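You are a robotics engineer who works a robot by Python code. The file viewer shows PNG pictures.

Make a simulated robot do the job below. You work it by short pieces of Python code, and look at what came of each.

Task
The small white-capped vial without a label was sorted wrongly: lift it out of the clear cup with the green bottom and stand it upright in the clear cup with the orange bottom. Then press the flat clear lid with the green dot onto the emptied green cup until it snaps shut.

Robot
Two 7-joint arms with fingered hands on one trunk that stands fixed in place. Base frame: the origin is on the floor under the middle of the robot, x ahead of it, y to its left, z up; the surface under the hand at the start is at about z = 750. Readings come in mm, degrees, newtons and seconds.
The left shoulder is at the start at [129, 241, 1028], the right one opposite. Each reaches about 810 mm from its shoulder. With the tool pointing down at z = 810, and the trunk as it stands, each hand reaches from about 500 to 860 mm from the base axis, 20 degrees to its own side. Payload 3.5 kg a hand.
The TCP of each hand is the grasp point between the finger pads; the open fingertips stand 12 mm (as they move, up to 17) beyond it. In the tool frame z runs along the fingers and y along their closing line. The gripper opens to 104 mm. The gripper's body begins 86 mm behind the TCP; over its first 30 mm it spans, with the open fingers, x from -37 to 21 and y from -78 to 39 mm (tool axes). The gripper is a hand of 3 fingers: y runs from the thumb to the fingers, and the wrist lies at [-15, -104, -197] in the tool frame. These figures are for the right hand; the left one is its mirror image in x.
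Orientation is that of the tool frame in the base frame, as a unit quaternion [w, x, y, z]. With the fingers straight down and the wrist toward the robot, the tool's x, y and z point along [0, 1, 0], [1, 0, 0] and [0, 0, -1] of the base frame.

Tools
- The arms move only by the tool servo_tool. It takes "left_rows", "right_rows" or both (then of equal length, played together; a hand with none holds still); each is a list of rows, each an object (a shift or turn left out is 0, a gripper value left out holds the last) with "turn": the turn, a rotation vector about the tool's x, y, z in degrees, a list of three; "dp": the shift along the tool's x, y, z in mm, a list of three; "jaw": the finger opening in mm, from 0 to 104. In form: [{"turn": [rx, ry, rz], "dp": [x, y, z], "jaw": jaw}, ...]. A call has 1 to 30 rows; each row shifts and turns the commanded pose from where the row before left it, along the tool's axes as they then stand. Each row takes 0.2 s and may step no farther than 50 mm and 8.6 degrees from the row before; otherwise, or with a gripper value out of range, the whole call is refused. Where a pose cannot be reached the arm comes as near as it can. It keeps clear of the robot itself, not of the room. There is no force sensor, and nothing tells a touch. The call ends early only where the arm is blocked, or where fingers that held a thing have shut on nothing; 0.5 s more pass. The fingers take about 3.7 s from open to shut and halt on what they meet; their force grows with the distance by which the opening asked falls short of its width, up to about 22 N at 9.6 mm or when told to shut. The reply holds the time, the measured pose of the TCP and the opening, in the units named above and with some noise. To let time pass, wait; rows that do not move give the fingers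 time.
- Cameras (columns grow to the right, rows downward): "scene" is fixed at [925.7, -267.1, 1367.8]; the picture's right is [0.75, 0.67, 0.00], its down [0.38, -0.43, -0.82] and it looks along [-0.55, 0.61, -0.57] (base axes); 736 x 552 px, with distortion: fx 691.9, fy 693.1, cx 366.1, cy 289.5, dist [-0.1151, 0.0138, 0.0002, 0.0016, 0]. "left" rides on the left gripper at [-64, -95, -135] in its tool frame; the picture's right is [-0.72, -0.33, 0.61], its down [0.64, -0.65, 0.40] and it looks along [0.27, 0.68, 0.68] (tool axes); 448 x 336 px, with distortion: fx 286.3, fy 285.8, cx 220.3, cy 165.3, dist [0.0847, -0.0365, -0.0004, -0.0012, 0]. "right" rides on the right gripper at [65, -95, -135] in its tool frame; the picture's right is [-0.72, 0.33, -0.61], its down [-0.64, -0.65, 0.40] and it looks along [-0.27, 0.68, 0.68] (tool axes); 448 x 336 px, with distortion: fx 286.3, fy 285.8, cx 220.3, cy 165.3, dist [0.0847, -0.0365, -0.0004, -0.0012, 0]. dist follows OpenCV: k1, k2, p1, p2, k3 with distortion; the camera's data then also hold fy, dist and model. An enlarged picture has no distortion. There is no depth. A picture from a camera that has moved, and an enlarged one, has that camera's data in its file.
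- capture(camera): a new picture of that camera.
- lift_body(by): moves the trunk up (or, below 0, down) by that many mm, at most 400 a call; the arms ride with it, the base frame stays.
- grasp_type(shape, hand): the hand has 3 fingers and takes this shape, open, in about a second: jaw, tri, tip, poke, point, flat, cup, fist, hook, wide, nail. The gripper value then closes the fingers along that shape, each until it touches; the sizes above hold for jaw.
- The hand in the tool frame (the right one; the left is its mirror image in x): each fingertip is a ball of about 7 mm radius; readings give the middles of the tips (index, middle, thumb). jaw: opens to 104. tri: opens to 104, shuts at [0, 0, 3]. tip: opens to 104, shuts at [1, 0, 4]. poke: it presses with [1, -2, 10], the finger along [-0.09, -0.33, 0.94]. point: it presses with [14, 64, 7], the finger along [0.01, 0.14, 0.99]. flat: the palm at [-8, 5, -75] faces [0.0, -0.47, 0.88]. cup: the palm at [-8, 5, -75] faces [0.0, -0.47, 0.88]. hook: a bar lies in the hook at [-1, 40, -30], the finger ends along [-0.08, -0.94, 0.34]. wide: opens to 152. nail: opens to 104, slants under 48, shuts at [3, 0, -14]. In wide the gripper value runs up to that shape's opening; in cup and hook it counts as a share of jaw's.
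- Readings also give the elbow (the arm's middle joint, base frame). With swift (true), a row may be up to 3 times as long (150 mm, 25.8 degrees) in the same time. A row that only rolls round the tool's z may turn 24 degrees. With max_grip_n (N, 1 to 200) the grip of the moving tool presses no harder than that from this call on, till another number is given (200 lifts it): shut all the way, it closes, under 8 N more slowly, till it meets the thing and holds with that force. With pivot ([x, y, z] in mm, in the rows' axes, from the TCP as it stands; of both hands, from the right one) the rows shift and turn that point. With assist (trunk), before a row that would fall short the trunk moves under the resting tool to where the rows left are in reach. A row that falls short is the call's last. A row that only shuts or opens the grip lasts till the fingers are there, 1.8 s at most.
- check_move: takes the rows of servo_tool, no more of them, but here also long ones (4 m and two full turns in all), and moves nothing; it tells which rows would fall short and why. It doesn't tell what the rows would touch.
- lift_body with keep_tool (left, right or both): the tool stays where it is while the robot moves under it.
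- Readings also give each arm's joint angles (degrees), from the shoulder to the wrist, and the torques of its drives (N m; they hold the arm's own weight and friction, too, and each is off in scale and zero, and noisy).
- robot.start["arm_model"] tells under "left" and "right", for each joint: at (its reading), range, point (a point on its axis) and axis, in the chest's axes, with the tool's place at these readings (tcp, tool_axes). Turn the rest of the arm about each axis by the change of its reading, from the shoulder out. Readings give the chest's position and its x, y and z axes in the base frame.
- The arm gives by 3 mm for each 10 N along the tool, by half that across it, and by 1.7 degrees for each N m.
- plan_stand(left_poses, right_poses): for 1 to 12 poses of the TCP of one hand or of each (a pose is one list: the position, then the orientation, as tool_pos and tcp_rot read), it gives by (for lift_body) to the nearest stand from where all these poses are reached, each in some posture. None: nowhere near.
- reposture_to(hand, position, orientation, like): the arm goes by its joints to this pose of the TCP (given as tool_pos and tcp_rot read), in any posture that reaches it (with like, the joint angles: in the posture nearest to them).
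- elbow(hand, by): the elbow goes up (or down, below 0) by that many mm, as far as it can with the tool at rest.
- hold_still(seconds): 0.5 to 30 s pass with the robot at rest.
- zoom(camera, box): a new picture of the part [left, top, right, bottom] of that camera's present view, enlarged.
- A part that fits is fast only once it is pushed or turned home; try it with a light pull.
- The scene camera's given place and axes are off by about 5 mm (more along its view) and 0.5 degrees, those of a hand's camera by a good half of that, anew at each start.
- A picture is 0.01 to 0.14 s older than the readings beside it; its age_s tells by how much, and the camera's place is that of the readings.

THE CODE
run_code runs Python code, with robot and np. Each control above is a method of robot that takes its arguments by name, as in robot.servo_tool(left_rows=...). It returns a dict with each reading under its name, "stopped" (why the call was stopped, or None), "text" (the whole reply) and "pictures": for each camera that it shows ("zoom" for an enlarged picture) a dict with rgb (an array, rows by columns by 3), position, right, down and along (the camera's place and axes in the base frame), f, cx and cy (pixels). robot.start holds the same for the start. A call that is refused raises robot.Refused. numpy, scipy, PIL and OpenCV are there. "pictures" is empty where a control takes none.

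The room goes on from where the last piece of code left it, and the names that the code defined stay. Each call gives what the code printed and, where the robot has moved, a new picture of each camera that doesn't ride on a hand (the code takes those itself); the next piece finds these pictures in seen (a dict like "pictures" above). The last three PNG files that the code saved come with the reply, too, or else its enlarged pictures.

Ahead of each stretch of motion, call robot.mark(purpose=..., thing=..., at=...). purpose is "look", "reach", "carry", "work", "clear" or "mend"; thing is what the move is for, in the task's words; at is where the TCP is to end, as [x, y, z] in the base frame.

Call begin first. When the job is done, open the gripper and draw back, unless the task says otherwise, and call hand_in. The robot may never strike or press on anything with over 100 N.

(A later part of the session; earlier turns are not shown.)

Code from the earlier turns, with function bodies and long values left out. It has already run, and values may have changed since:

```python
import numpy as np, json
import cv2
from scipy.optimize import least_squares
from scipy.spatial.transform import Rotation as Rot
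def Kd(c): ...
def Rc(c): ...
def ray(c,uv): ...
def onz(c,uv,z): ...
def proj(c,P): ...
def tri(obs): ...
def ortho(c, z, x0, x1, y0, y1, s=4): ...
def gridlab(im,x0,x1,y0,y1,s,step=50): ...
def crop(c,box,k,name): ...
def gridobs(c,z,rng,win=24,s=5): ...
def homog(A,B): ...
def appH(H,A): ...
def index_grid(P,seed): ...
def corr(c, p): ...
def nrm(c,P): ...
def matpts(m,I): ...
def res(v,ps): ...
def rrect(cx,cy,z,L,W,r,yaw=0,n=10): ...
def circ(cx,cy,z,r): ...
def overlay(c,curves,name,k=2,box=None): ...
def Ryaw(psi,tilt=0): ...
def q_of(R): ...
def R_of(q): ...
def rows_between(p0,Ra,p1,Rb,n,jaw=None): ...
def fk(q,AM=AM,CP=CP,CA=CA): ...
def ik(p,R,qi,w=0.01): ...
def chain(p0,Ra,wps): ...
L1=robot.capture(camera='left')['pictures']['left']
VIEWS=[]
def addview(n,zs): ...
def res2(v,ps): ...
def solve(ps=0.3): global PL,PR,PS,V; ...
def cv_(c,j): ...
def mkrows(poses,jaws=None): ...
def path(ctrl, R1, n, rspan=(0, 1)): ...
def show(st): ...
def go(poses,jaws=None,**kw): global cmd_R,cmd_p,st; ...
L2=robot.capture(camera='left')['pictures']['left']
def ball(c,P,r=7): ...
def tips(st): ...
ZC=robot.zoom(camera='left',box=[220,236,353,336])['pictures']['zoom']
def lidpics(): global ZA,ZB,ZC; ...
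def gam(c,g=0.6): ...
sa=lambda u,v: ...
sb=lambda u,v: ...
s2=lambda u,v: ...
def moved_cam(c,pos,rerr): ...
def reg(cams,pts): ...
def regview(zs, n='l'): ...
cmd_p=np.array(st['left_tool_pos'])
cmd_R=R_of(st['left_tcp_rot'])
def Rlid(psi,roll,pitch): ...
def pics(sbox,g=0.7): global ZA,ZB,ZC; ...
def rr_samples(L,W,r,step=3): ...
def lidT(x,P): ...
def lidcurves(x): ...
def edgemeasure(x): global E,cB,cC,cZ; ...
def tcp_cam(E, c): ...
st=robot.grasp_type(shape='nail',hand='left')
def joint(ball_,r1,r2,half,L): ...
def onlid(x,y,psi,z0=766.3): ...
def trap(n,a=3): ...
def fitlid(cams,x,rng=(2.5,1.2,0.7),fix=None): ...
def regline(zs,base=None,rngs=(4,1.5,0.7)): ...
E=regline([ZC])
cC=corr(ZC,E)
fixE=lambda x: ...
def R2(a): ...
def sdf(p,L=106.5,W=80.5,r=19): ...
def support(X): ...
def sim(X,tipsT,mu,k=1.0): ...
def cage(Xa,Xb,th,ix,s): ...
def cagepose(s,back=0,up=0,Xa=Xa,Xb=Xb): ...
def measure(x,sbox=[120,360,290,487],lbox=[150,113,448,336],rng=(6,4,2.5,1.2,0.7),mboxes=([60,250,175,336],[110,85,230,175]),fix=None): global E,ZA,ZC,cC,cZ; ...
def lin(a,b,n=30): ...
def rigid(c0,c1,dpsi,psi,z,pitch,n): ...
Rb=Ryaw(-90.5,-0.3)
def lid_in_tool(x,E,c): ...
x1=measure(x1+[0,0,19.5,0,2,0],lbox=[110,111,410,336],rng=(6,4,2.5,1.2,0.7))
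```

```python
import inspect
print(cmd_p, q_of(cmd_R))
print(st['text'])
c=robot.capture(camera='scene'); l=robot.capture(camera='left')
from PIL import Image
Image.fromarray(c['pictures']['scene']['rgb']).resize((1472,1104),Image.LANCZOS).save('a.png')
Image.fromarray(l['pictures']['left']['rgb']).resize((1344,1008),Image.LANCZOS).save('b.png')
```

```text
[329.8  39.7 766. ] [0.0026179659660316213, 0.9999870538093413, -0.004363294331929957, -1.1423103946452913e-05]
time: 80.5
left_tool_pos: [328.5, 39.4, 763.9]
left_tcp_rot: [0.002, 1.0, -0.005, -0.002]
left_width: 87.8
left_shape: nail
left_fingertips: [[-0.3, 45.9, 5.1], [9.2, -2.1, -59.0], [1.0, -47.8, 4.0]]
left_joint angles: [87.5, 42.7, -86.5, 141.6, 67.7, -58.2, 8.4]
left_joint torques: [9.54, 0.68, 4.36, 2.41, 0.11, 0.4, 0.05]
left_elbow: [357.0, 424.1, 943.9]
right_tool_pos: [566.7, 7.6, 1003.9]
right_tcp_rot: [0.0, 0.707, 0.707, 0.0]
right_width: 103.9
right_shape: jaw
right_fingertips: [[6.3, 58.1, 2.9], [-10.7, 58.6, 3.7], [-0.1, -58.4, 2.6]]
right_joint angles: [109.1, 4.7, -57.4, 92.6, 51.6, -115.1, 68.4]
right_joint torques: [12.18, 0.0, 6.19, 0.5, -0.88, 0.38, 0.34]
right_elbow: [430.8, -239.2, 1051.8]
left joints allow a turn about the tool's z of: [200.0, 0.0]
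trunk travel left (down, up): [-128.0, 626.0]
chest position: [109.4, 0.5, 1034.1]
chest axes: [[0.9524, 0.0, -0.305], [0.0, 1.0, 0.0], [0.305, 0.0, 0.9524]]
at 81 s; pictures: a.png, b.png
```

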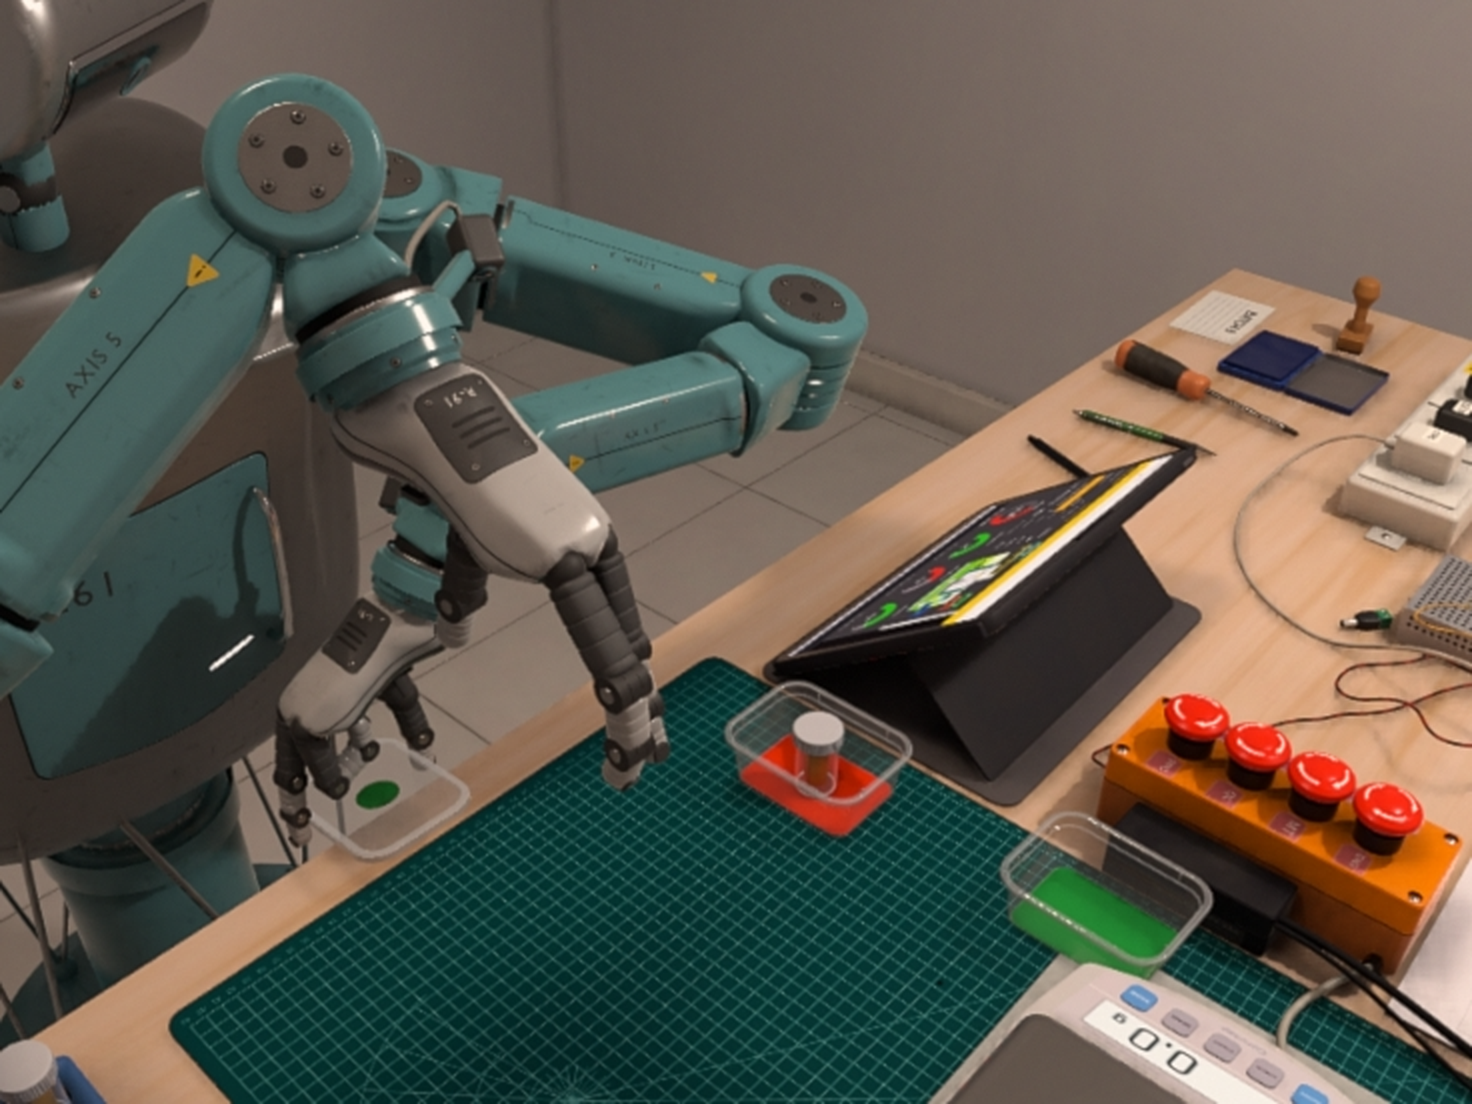

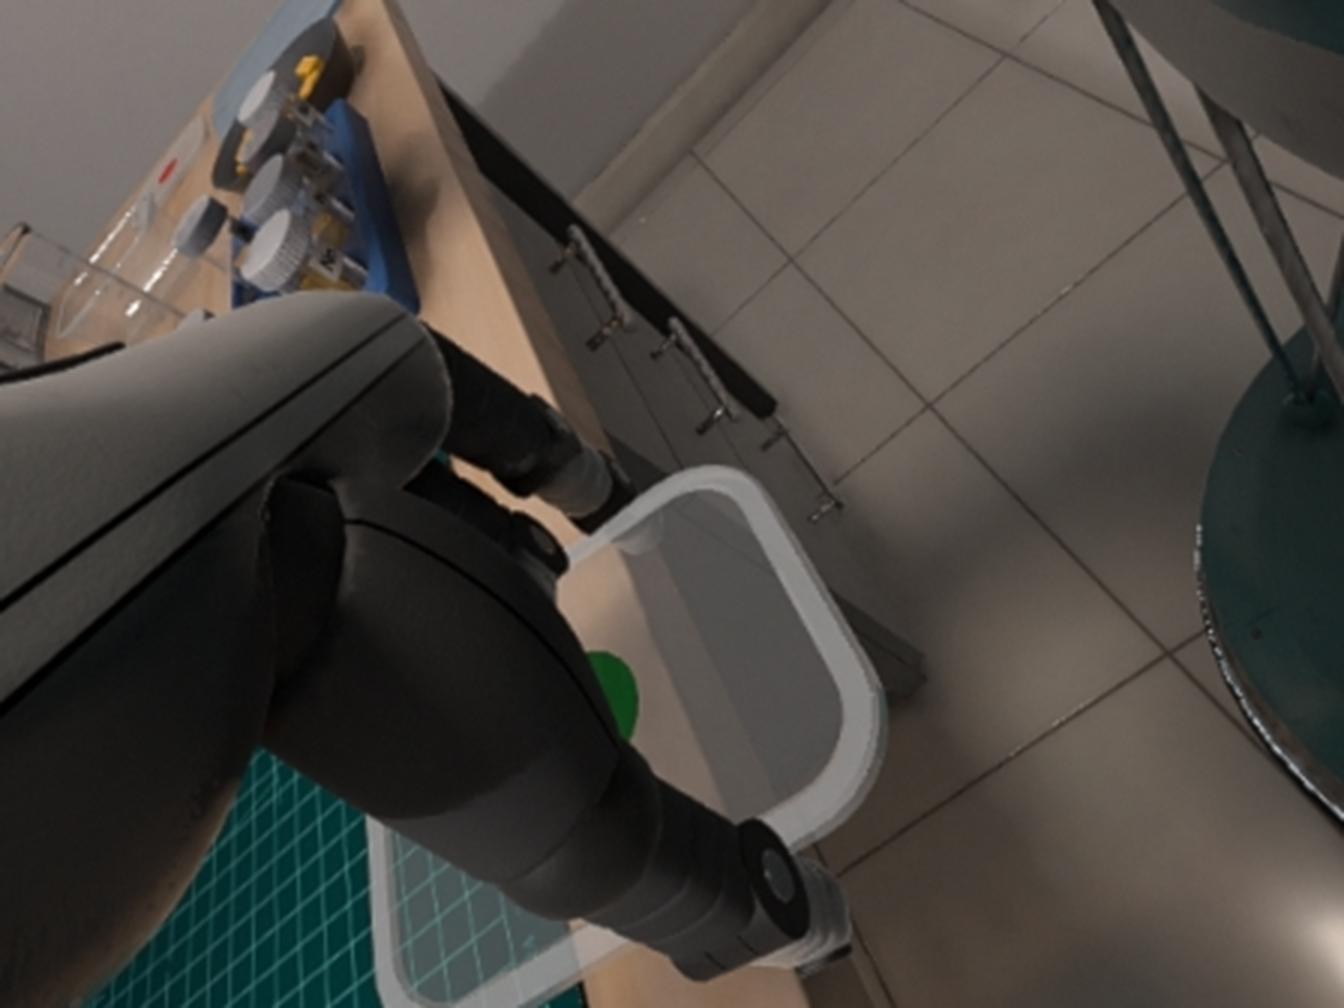

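```python
print(robot.start['arm_model']['left'])
def lean(psi,ly=0,tilt=0): return Rot.from_euler('y',ly,degrees=True)*Ryaw(psi,tilt)
for ly in (0,4,8):
    ps=[list(map(float,[707,264,z]))+list(map(float,q_of(lean(-89.4,ly,-0.3)))) for z in (787,820)]
    r=robot.plan_stand(left_poses=ps); print(ly,r['text'])
```

```text
{'at': [37.03, 95.64, 31.38, 120.45, 101.65, -98.87, 33.7], 'range': [[-66.0, 170.0], [-23.0, 147.0], [-147.0, 147.0], [2.0, 144.0], [-164.0, 164.0], [-115.0, 115.0], [-172.0, 172.0]], 'point': [[20.0, 173.5, 0.0], [20.0, 240.5, 0.0], [14.7, 330.6, 7.1], [12.8, 539.2, 50.3], [47.7, 514.2, 133.5], [113.7, 410.4, 277.4], [158.6, 410.4, 245.6]], 'axis': [[0.0, -1.0, 0.0], [0.7983, 0.0, 0.6023], [0.0592, -0.9952, -0.0784], [0.9274, 0.0839, -0.3646], [-0.3484, 0.5485, -0.7601], [-0.3208, -0.8317, -0.4531], [-0.8165, 0.0004, 0.5773]], 'slides': [False, False, False, False, False, False, False], 'tcp': [273.2, 395.2, 121.3], 'tool_axes': [[0.0006, 1.0, 0.0002], [0.9525, -0.0006, 0.3047], [0.3047, 0.0, -0.9525]]}
0 by: None
4 by: None
8 by: None
at 81 s; pictures: scene
```

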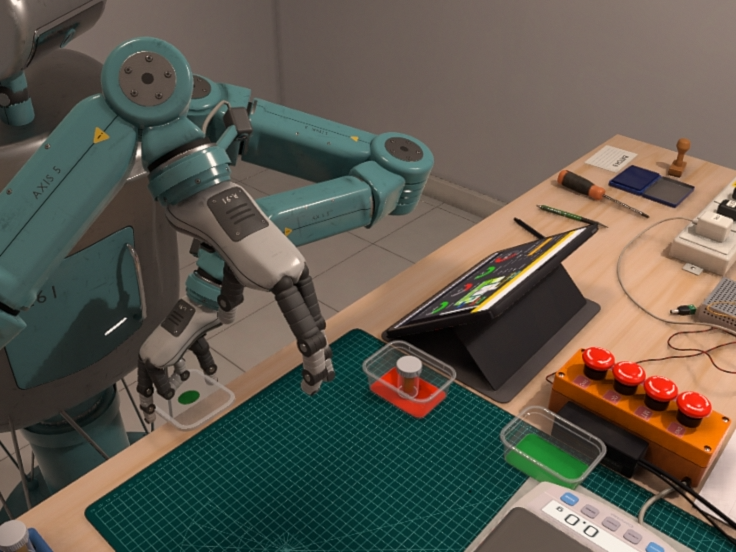

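```python
def ps_(p,R): 
    r=robot.plan_stand(left_poses=[list(map(float,p))+list(map(float,q_of(R)))]); return r.get('by')
print(r.keys())
for psi in (-90,-85,-80,-75,-70,-60,-45):
    print(psi,[(x,ps_([x,264,790],lean(psi,0))) for x in (640,660,670,680,690,700,710,730)])
for ly in (-20,-15,-10,-5,0,8):
    print('lean',ly,[(x,ps_([x,264,790],lean(-90,ly))) for x in (640,660,670,680,690,700,710,730)])
```

```text
dict_keys(['stopped', 'text', 'by', 'pictures'])
-90 [(640, -100.0), (660, -100.0), (670, -100.0), (680, -100.0), (690, -100.0), (700, None), (710, None), (730, None)]
-85 [(640, -100.0), (660, -100.0), (670, -100.0), (680, -100.0), (690, -100.0), (700, -100.0), (710, None), (730, None)]
-80 [(640, -100.0), (660, -100.0), (670, -100.0), (680, -100.0), (690, -100.0), (700, -100.0), (710, -100.0), (730, None)]
-75 [(640, -100.0), (660, -100.0), (670, -100.0), (680, -100.0), (690, -100.0), (700, -100.0), (710, -100.0), (730, None)]
-70 [(640, -100.0), (660, -100.0), (670, -100.0), (680, -100.0), (690, -100.0), (700, -100.0), (710, -100.0), (730, -100.0)]
-60 [(640, -100.0), (660, -100.0), (670, -100.0), (680, -100.0), (690, -100.0), (700, -100.0), (710, -100.0), (730, -100.0)]
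-45 [(640, 0.0), (660, -100.0), (670, -100.0), (680, -100.0), (690, -100.0), (700, -100.0), (710, -100.0), (730, -100.0)]
lean -20 [(640, -100.0), (660, -100.0), (670, -100.0), (680, -100.0), (690, -100.0), (700, -100.0), (710, -100.0), (730, -100.0)]
lean -15 [(640, -100.0), (660, -100.0), (670, -100.0), (680, -100.0), (690, -100.0), (700, -100.0), (710, -100.0), (730, -100.0)]
lean -10 [(640, -100.0), (660, -100.0), (670, -100.0), (680, -100.0), (690, -100.0), (700, -100.0), (710, -100.0), (730, None)]
lean -5 [(640, -100.0), (660, -100.0), (670, -100.0), (680, -100.0), (690, -100.0), (700, -100.0), (710, -100.0), (730, None)]
lean 0 [(640, -100.0), (660, -100.0), (670, -100.0), (680, -100.0), (690, -100.0), (700, None), (710, None), (730, None)]
lean 8 [(640, -100.0), (660, -100.0), (670, None), (680, None), (690, None), (700, None), (710, None), (730, None)]
at 81 s; pictures: scene
```

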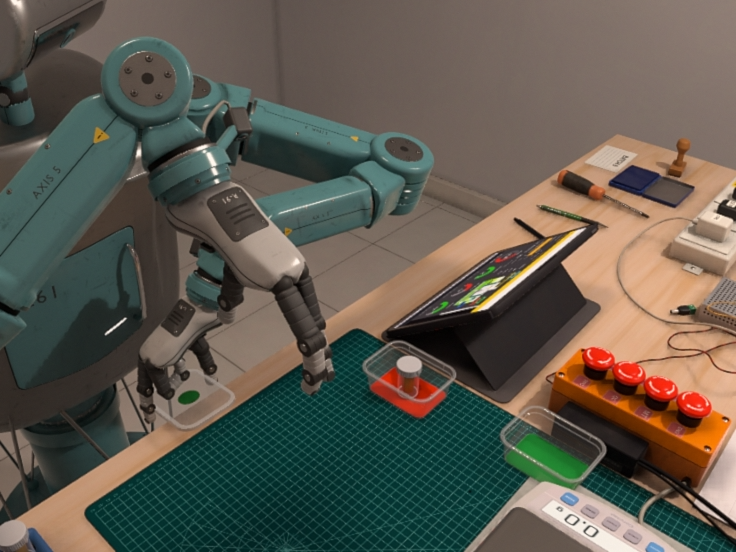

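```python
def bis(f,a,b,n=8):
    for _ in range(n):
        m=(a+b)/2
        if f(m): a=m
        else: b=m
    return a
R=lean(-90,0)
WR=np.array([15,-104,-197.])
res=[]
for z,y in ((790,264),(900,264),(1000,264),(690,264),(790,100),(600,264)):
    x0=bis(lambda x:ps_([x,y,z],R)==0,400,800); x1=bis(lambda x:ps_([x,y,z],R) is not None,400,800)
    w0=np.array([x0,y,z])+R.apply(WR); w1=np.array([x1,y,z])+R.apply(WR)
    print(z,y,x0,x1,w0,w1,np.linalg.norm(w0-[129,241,1028]));res.append(w1)
def cm(p,R):
    rows=rows_between(cmd_p,cmd_R,[500,100,850],R,6)+rows_between(np.array([500,100,850.]),R,p,R,12)
    return robot.check_move(left_rows=rows)
xm=bis(lambda x:'every row is in reach' in cm([x,264,790],R)['text'],500,800)
print(xm,np.linalg.norm(np.array([xm,264,790])+R.apply(WR)-[129,241,1028]))
for ly in (0,8):
    print(cm([707,264,787],lean(-89.4,ly))['text'])
```

```text
790 264 564.0625 693.75 [579.062 368.    987.   ] [708.75 368.   987.  ] 469.43184159817065
900 264 560.9375 668.75 [ 575.938  368.    1097.   ] [ 683.75  368.   1097.  ] 469.72665339136336
1000 264 623.4375 623.4375 [ 638.438  368.    1197.   ] [ 638.438  368.    1197.   ] 551.558307349504
690 264 543.75 696.875 [558.75 368.   887.  ] [711.875 368.    887.   ] 469.78193079342674
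790 100 581.25 707.8125 [596.25 204.   987.  ] [722.812 204.    987.   ] 470.50245748561184
600 264 503.125 682.8125 [518.125 368.    797.   ] [697.812 368.    797.   ] 470.0087931358306
683.984375 585.3991695793056
left hand would fall short: row 17, 18 (row 17: the arm is stretched; short by 5.0 mm and 0.0 degrees; the last pose is in reach with the trunk moved by -50.0 mm; with assist the robot looks for a place from which the rows are in reach)
left fingertips at the last pose, as now bent (base frame): [[707.0, 219.0, 780.0], [715.0, 267.0, 844.0], [706.0, 313.0, 781.0]]
left hand would fall short: row 16, 17, 18 (row 16: the arm is stretched; short by 13.0 mm and 0.0 degrees; no clear posture reaches the last pose from here; it does with the tool turned by [0.0, -30.0, 0.0] degrees about the base axes; with assist the robot looks for a place from which the rows are in reach)
left fingertips at the last pose, as now bent (base frame): [[707.0, 219.0, 781.0], [724.0, 267.0, 843.0], [705.0, 313.0, 782.0]]
at 81 s; pictures: scene
```

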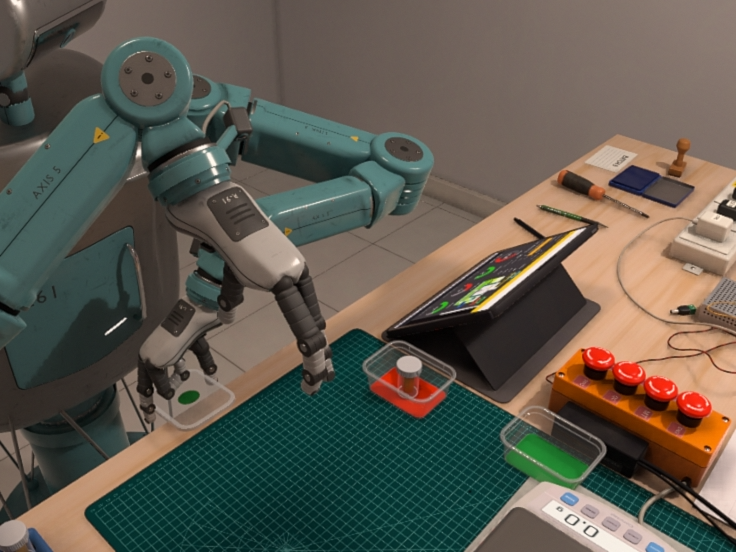

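```python
W=np.array(res)[[0,1,3,4,5]]
s=least_squares(lambda v:np.linalg.norm(W-[v[0],241,v[1]],axis=1)-551.8,[170,920]);print(s.x,s.fun)
ZG=robot.zoom(camera='scene',box=[490,378,660,505])['pictures']['zoom'];cG=cv_(ZG,0)
rc=robot.capture(camera='right')['pictures']['right']
print(proj(cv_(rc,2),np.array([[728,267,790],[705,312,780.]])))
print([ (v['n'],list(v.keys())) for v in VIEWS])
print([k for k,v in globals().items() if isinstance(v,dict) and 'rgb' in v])
overlay(gam(cG),[rrect(727.9,267,789.7,107,80.5,18,-0.45)],'a.png',2)
Image.fromarray(rc['rgb']).resize((1344,1008),Image.LANCZOS).save('b.png')
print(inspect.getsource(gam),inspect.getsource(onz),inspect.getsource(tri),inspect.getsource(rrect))
```

```text
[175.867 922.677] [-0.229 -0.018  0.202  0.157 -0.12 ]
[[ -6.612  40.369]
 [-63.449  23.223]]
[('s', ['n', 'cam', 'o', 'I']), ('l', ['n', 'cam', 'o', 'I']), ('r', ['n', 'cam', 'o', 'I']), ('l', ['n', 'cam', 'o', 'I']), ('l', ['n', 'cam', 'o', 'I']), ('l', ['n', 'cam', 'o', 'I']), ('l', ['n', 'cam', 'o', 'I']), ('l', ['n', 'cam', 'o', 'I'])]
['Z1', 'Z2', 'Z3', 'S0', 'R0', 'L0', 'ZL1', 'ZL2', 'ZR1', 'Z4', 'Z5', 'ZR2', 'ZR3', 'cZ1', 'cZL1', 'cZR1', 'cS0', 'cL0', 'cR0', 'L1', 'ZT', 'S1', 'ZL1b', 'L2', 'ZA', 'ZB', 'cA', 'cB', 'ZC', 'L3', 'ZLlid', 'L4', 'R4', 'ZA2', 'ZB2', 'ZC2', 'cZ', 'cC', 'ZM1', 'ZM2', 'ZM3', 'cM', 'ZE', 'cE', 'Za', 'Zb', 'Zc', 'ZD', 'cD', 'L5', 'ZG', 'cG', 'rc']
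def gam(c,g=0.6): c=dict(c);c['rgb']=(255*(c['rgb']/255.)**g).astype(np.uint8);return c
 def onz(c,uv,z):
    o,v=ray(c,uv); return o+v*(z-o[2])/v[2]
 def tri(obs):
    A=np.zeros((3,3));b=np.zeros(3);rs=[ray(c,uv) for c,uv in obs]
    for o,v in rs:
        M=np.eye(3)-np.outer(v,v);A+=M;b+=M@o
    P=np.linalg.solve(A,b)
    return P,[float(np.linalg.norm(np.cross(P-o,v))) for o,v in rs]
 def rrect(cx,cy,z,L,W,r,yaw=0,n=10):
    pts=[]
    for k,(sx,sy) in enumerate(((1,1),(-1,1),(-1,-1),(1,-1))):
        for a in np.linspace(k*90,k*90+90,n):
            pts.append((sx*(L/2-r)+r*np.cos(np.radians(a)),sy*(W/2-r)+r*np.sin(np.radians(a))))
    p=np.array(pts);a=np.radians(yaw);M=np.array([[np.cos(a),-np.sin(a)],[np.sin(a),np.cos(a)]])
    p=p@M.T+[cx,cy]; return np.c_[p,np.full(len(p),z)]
at 81 s; pictures: a.png, b.png
```

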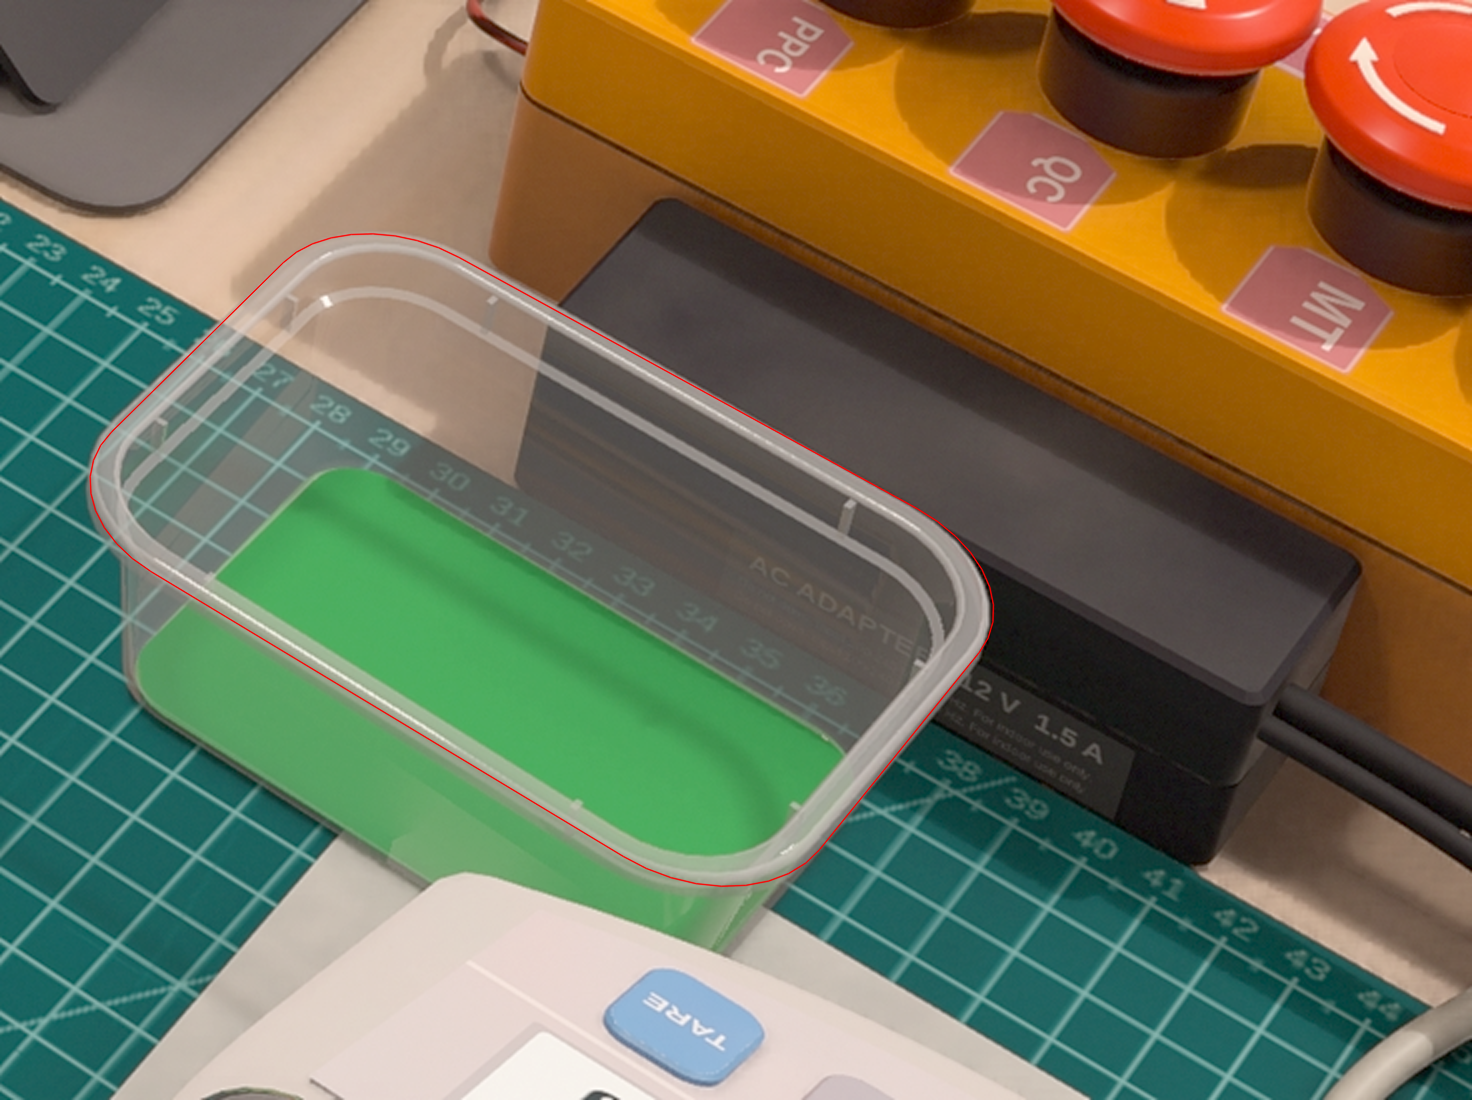

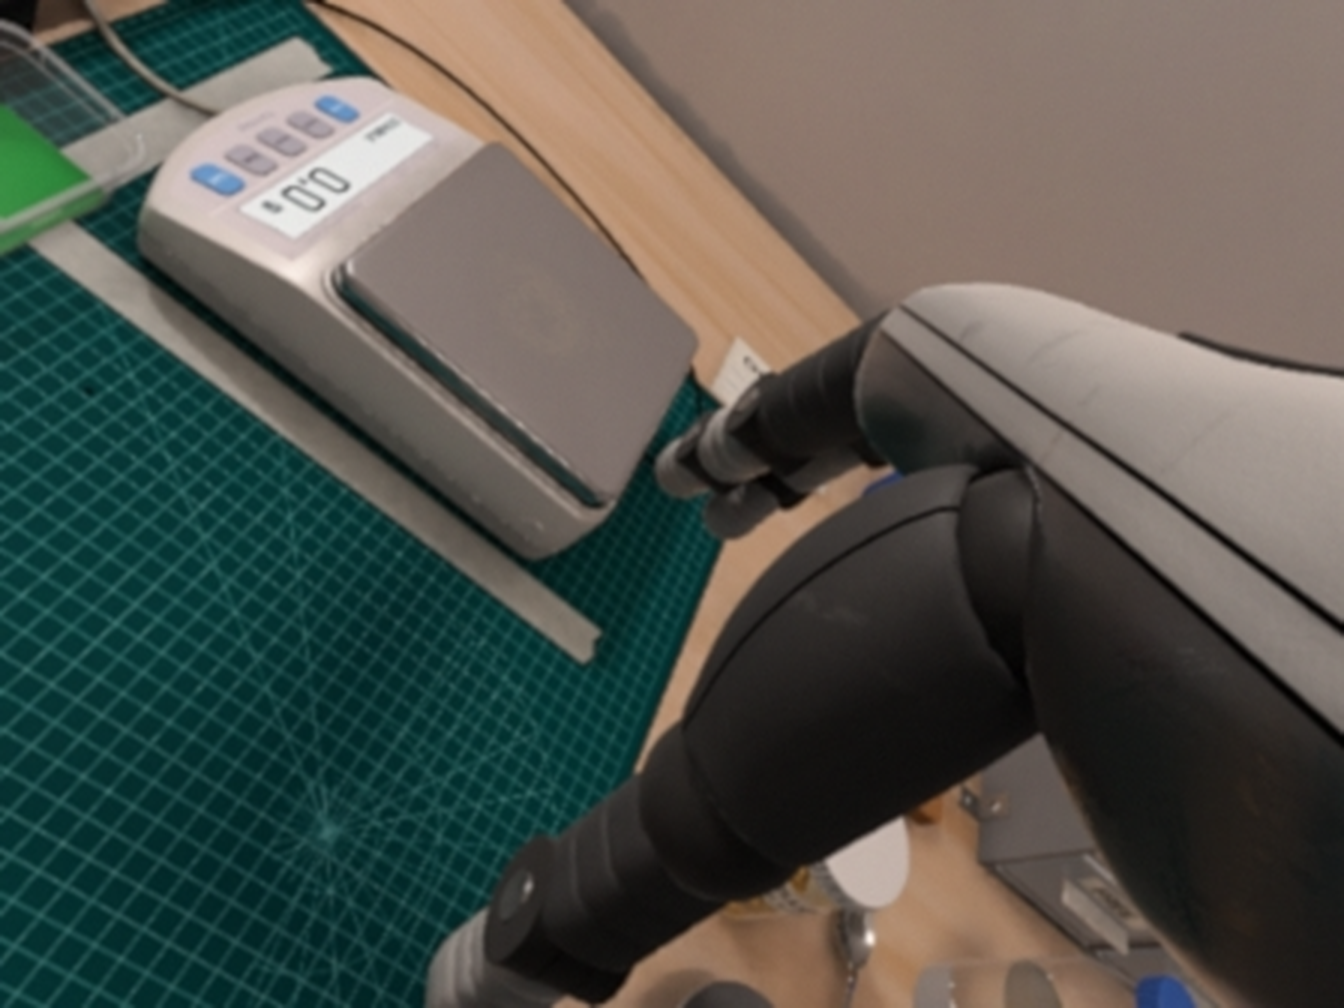

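```python
for nm,uv in (('b-near',(517,481)),('b-far',(1200,864)),('box bottom',(492,262))):
    print(nm,onz(cG,(np.array(uv)+.5)/2-.5,748.5))
for z in (772,776,778,780,782):
    print(z,[onz(cG,(np.array(uv)+.5)/2-.5,z)[:2] for uv in ((553,312),(1250,696),(1358,565),(668,200))])
for z in (795,800,805,810): print('box top',z,[onz(cG,(np.array(uv)+.5)/2-.5,z)[:2] for uv in ((600,0),(1472,455))])
def fitrim(c,x,z=789.7):
    im=cv2.GaussianBlur(c['rgb'].astype(np.float32),(0,0),0.8)
    return im
Image.fromarray(gam(L2)['rgb']).resize((1344,1008),Image.LANCZOS).save('a.png')
Image.fromarray(gam(L1)['rgb']).resize((1344,1008),Image.LANCZOS).save('b.png')
ZA=robot.zoom(camera='scene',box=[125,345,250,439])['pictures']['zoom'];cZ=cv_(ZA,0)
overlay(gam(cZ),[ball(cZ,t,7) if 0 else circ(t[0],t[1],t[2],0.5) for t in tips(st)],'c.png',2)
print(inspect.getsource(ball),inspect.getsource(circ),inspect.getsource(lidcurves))
```

```text
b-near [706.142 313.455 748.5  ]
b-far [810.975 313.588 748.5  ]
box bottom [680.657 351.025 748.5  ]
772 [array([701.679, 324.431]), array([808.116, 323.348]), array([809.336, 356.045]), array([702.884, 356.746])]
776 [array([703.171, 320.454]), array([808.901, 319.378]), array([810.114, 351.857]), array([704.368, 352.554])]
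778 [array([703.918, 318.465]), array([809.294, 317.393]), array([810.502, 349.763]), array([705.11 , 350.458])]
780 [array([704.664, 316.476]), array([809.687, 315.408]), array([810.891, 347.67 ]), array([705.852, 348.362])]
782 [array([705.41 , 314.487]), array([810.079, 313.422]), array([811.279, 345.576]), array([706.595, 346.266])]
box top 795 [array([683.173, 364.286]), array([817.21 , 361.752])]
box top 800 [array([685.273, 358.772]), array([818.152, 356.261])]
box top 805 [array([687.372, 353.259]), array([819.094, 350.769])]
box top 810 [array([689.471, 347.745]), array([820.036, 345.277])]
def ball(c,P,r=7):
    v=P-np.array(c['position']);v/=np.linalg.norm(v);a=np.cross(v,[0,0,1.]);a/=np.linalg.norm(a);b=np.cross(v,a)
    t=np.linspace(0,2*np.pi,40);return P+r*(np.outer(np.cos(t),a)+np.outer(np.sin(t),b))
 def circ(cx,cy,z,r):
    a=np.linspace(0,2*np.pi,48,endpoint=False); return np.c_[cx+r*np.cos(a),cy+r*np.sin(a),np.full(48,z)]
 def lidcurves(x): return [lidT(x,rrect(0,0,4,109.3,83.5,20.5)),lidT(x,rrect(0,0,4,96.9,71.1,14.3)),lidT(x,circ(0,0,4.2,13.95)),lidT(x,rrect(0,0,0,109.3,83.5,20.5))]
at 81 s; pictures: a.png, b.png, c.png
```

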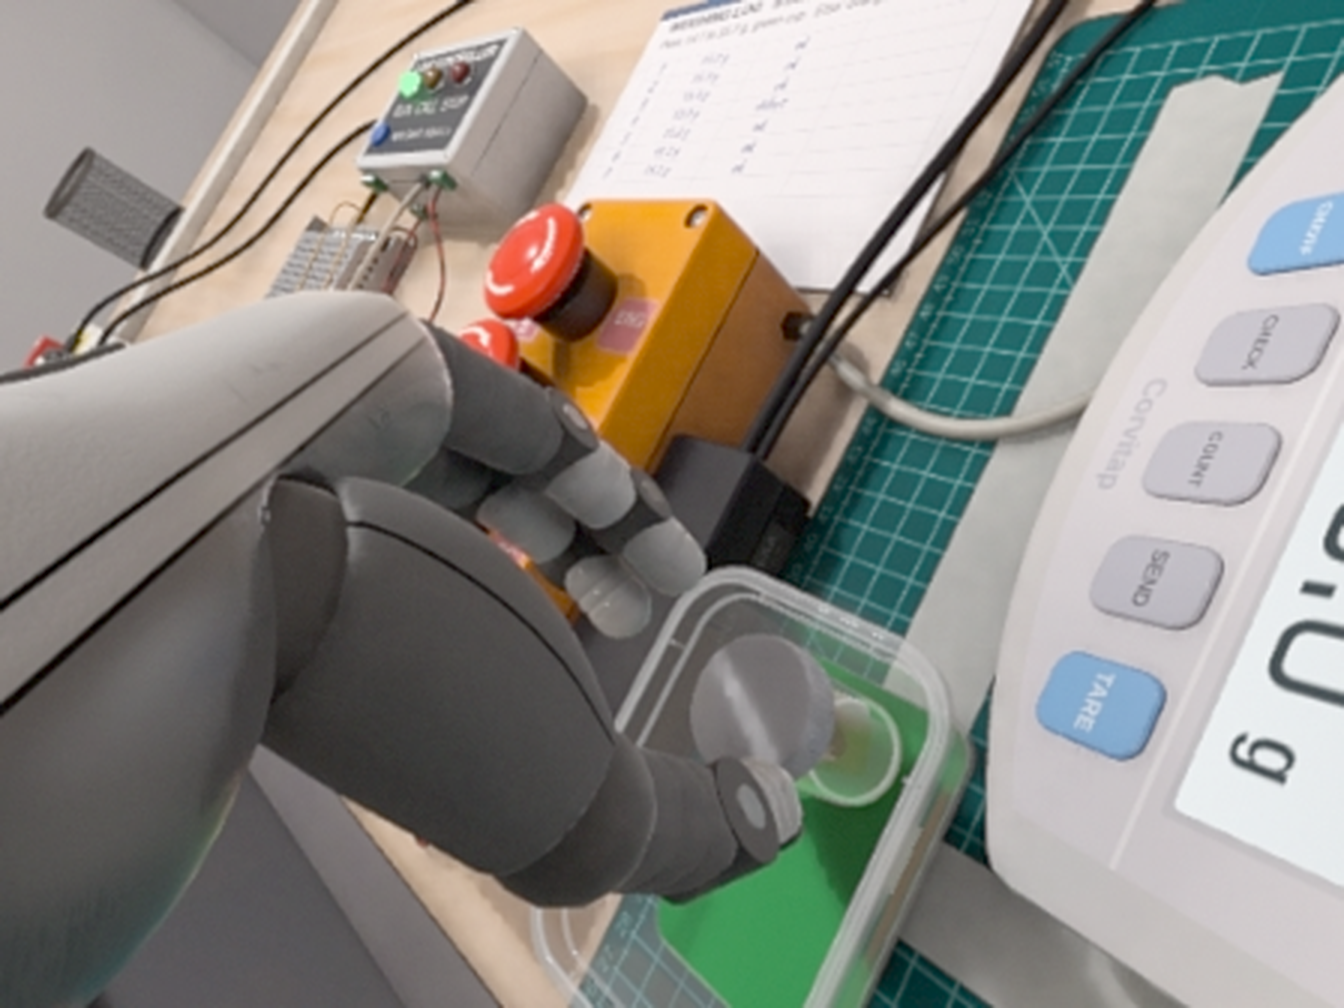

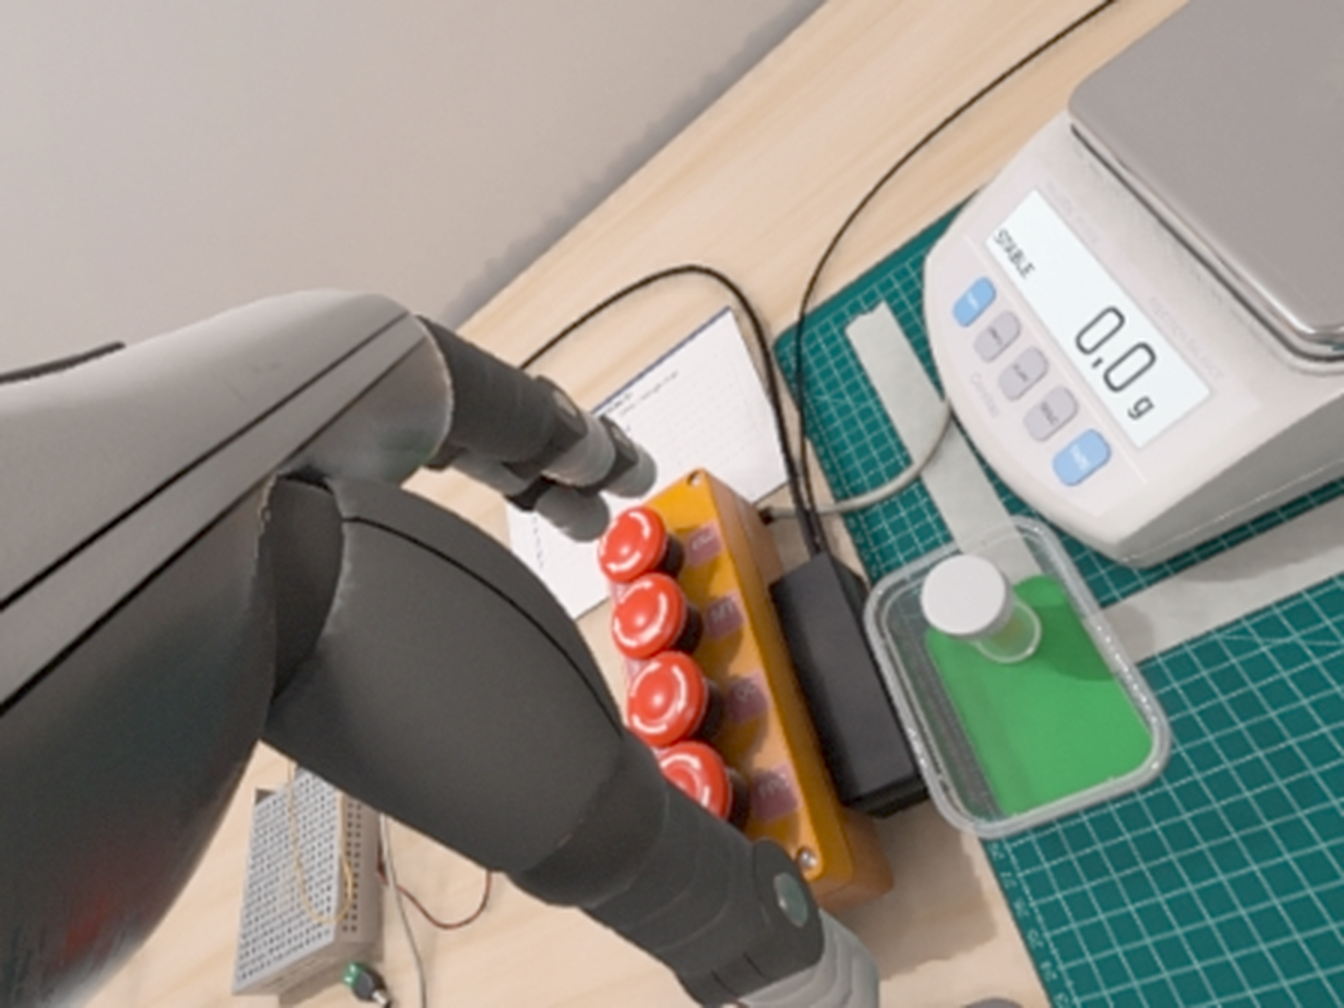

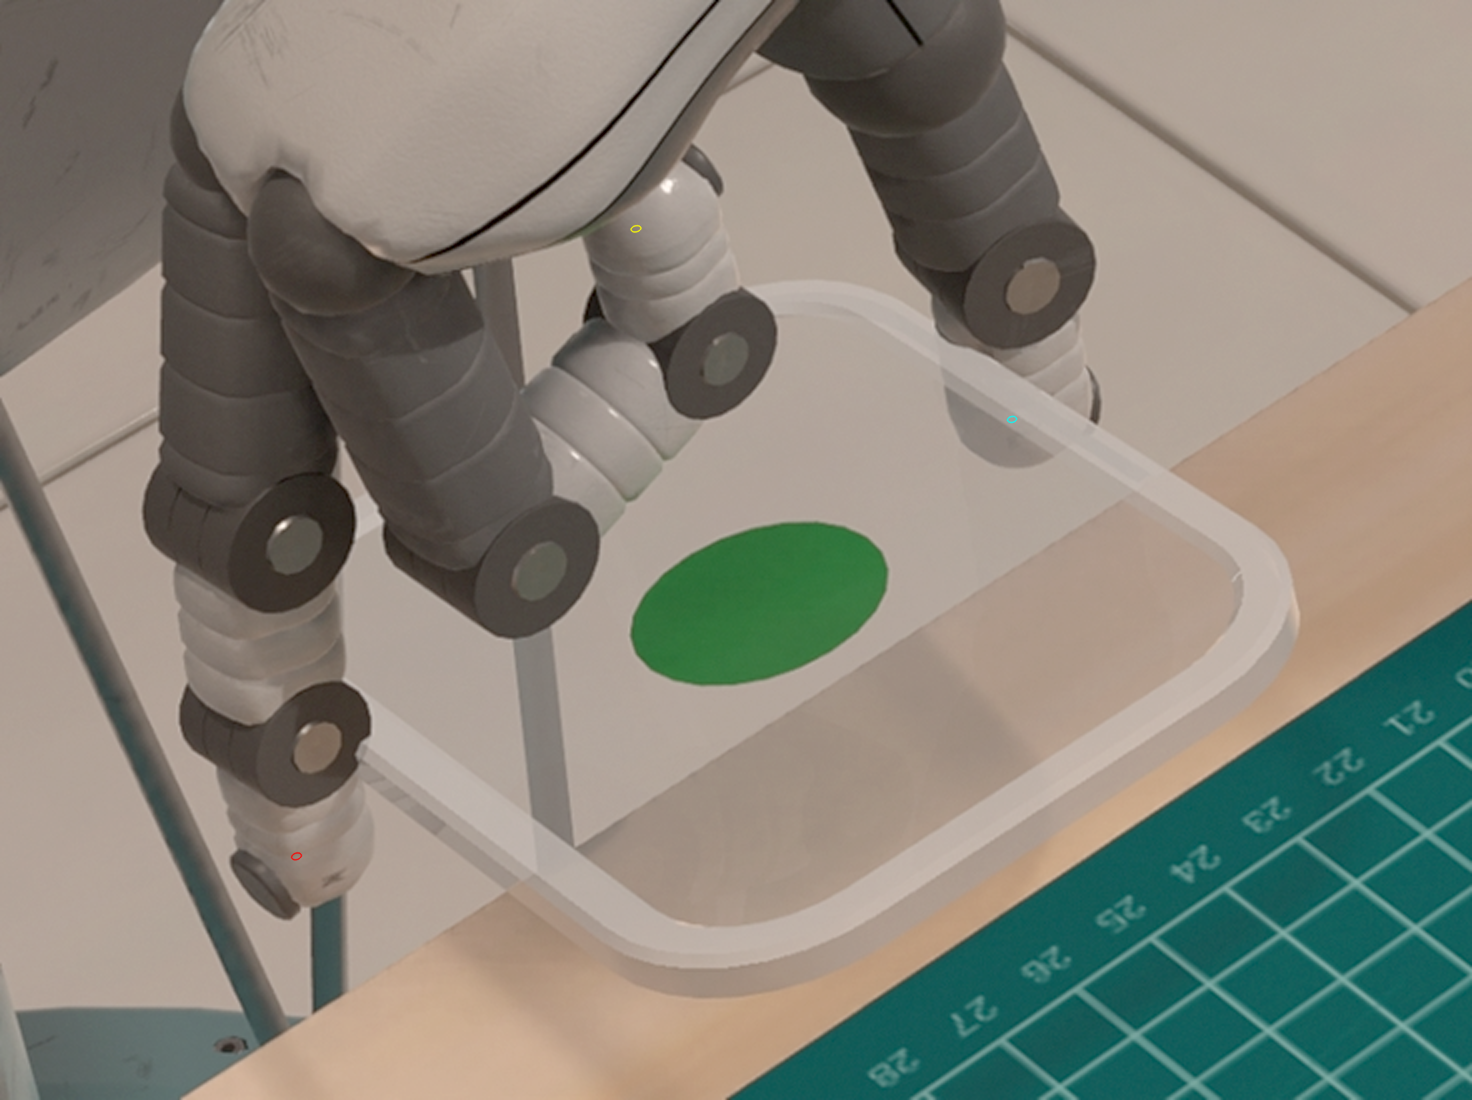

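```python
def Rh(psi,ly=0,rx=0): return Rot.from_euler('x',rx,degrees=True)*Rot.from_euler('y',ly,degrees=True)*Ryaw(psi)
Lref=robot.zoom(camera='left',box=[110,140,372,336])['pictures']['zoom']
robot.mark(purpose='carry',thing='flat clear lid with the green dot',at=[707,265,794])
go(path([[355,50,822],[620,220,830]],Rh(-89.45,3,2.5),15,rspan=(0.1,1)))
def sync():
    global cmd_p,cmd_R
    cmd_p=np.array(st['left_tool_pos'],float);cmd_R=R_of(st['left_tcp_rot'])
Lnow=robot.zoom(camera='left',box=[110,140,372,336])['pictures']['zoom']
Image.fromarray(np.hstack([cv2.resize(gam(c)['rgb'],None,fx=1.7,fy=1.7,interpolation=cv2.INTER_CUBIC) for c in (Lref,Lnow)])).save('a.png')
def gdot(c):
    im=c['rgb'].astype(int);m=(im[...,1]-im[...,0]>25)&(im[...,1]-im[...,2]>25);m[:,:100]=0;m[:100]=0;m[230:]=0;m[:,260:]=0;v,u=np.nonzero(m);return len(u),u.mean(),v.mean()
print(gdot(Lref),gdot(Lnow))
if not st['stopped'] and abs(gdot(Lnow)[2]-gdot(Lref)[2])<8:
    st=robot.lift_body(by=-60,keep_tool='left');print(st['text'])
```

```text
t 84.0 stopped None pos [617.0, 220.4, 828.5] cmd [620. 220. 830.] rot err [ 0.011 -0.222  0.047]
 w 87.8 [[-0.3, 45.9, 5.1], [9.2, -2.1, -59.0], [1.0, -47.8, 4.0]] 
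 q [99.6, 38.6, -73.5, 65.2, 111.4, -84.6, -62.9] tau [15.29, 0.21, 4.84, 1.65, 0.53, 0.11, 0.11] chest [109.5, 0.5, 1033.7]
(734, np.float64(163.91689373297004), np.float64(154.65531335149865)) (813, np.float64(163.9520295202952), np.float64(154.68388683886837))
time: 85.6
left_tool_pos: [617.3, 220.5, 828.9]
left_tcp_rot: [-0.024, 0.999, 0.007, -0.026]
left_width: 87.8
left_shape: nail
left_fingertips: [[-0.3, 45.9, 5.1], [9.2, -2.1, -59.0], [1.0, -47.8, 4.0]]
left_joint angles: [109.4, 43.0, -72.0, 74.2, 113.8, -88.1, -54.9]
left_joint torques: [13.51, -0.39, 4.92, 0.71, 0.56, 0.2, 0.04]
left_elbow: [395.3, 425.6, 962.5]
right_tool_pos: [567.2, 8.5, 944.9]
right_tcp_rot: [0.0, 0.707, 0.707, 0.0]
right_width: 103.9
right_shape: jaw
right_fingertips: [[6.3, 58.1, 2.9], [-10.7, 58.6, 3.7], [-0.1, -58.4, 2.6]]
right_joint angles: [117.2, 6.9, -61.1, 98.1, 58.4, -115.1, 75.6]
right_joint torques: [11.25, 0.44, 6.51, -0.09, -0.95, 0.33, 0.33]
right_elbow: [457.9, -252.8, 1004.2]
trunk travel left (down, up): [-68.0, 686.0]
chest position: [136.9, 0.7, 974.4]
chest axes: [[0.9246, 0.0, -0.381], [0.0, 1.0, 0.0], [0.381, 0.0, 0.9246]]
at 86 s; pictures: scene, a.png
```

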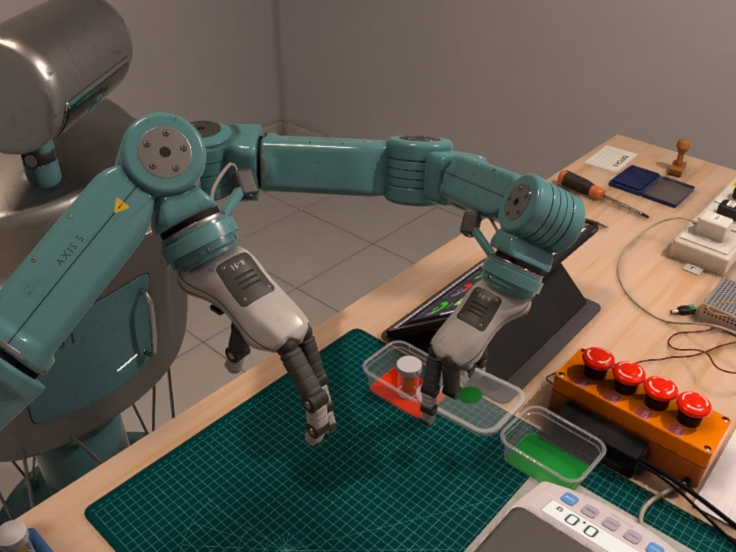

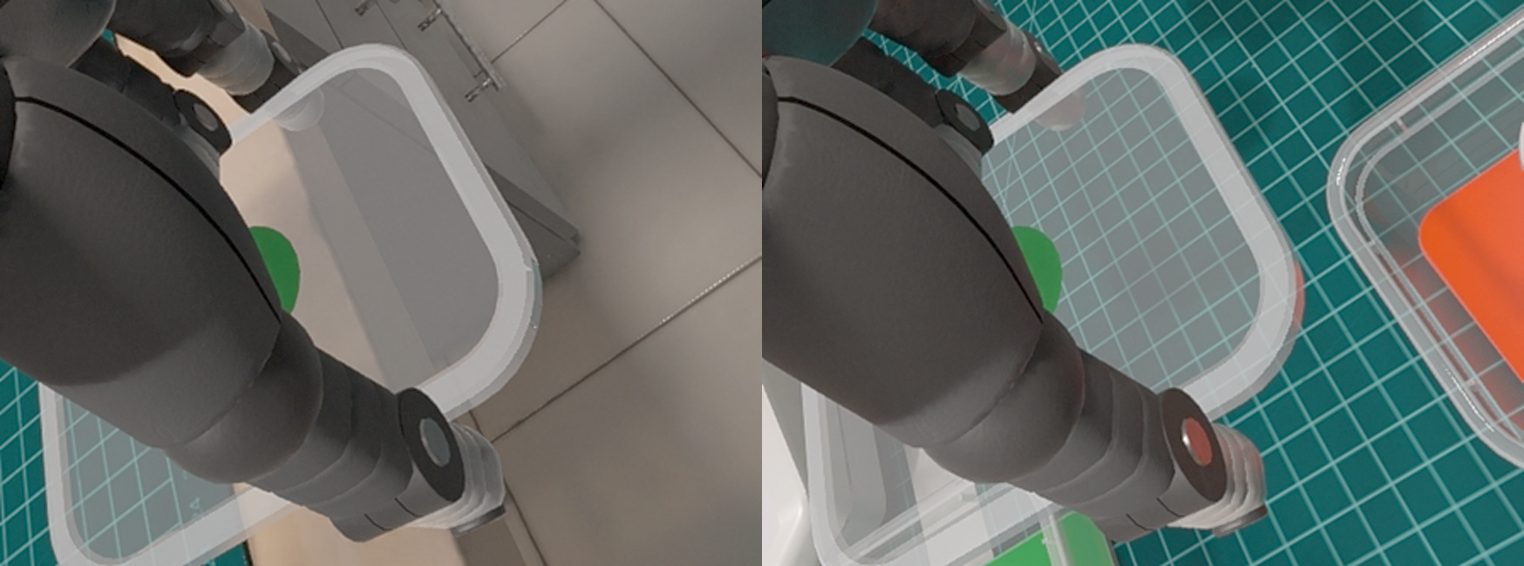

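```python
Rm_=R_of(st['left_tcp_rot']);pc=np.array(st['left_tool_pos'])+[-0.6,1.3,-1.6]+Rm_.apply([21,-3,-6])
x2=np.r_[pc,(Rh(-89.45,3,2.5)*Ryaw(-90.5,-0.3).inv()*Rot.from_euler('zyx',[-181.5,-8.2,0.3],degrees=True)).as_euler('zyx',degrees=True)]
print(x2)
x2=measure(x2,sbox=[408,348,538,446],lbox=[110,140,372,336],rng=(2.5,1.2,0.7),mboxes=([200,60,400,210],[170,0,330,120]))
lid_in_tool(x2,E,ZC)
overlay(gam(cZ),lidcurves(x2)+[ball(cZ,t+[-0.6,1.3,-1.6]) for t in tips(st)[[0,2]]],'a.png',2);overlay(gam(cC),lidcurves(x2)+[ball(cC,t+[-0.6,1.3,-1.6]) for t in tips(st)[[0,2]]],'b.png',3)
overlay(gam(cZ),[],'c.png',2)
```

```text
[637.945 224.831 832.345 179.521  -5.19    3.247]
reg 1643 [ 1.799 -1.945 -0.892 -0.006 -0.075 -0.028] 0.32
lid [638.686 222.841 833.724 179.471  -4.731   3.551] n [105, 62] inl 121 med 0.5
tcp [614.37  220.442 829.219] tips [[617.319 174.896 821.609]
 [617.48  268.446 827.169]]
lid in tool [24.085 -2.304 -5.652] normal [-0.135  0.013 -0.991] long [-0.991 -0.023  0.134]
at 86 s; pictures: a.png, b.png, c.png
```

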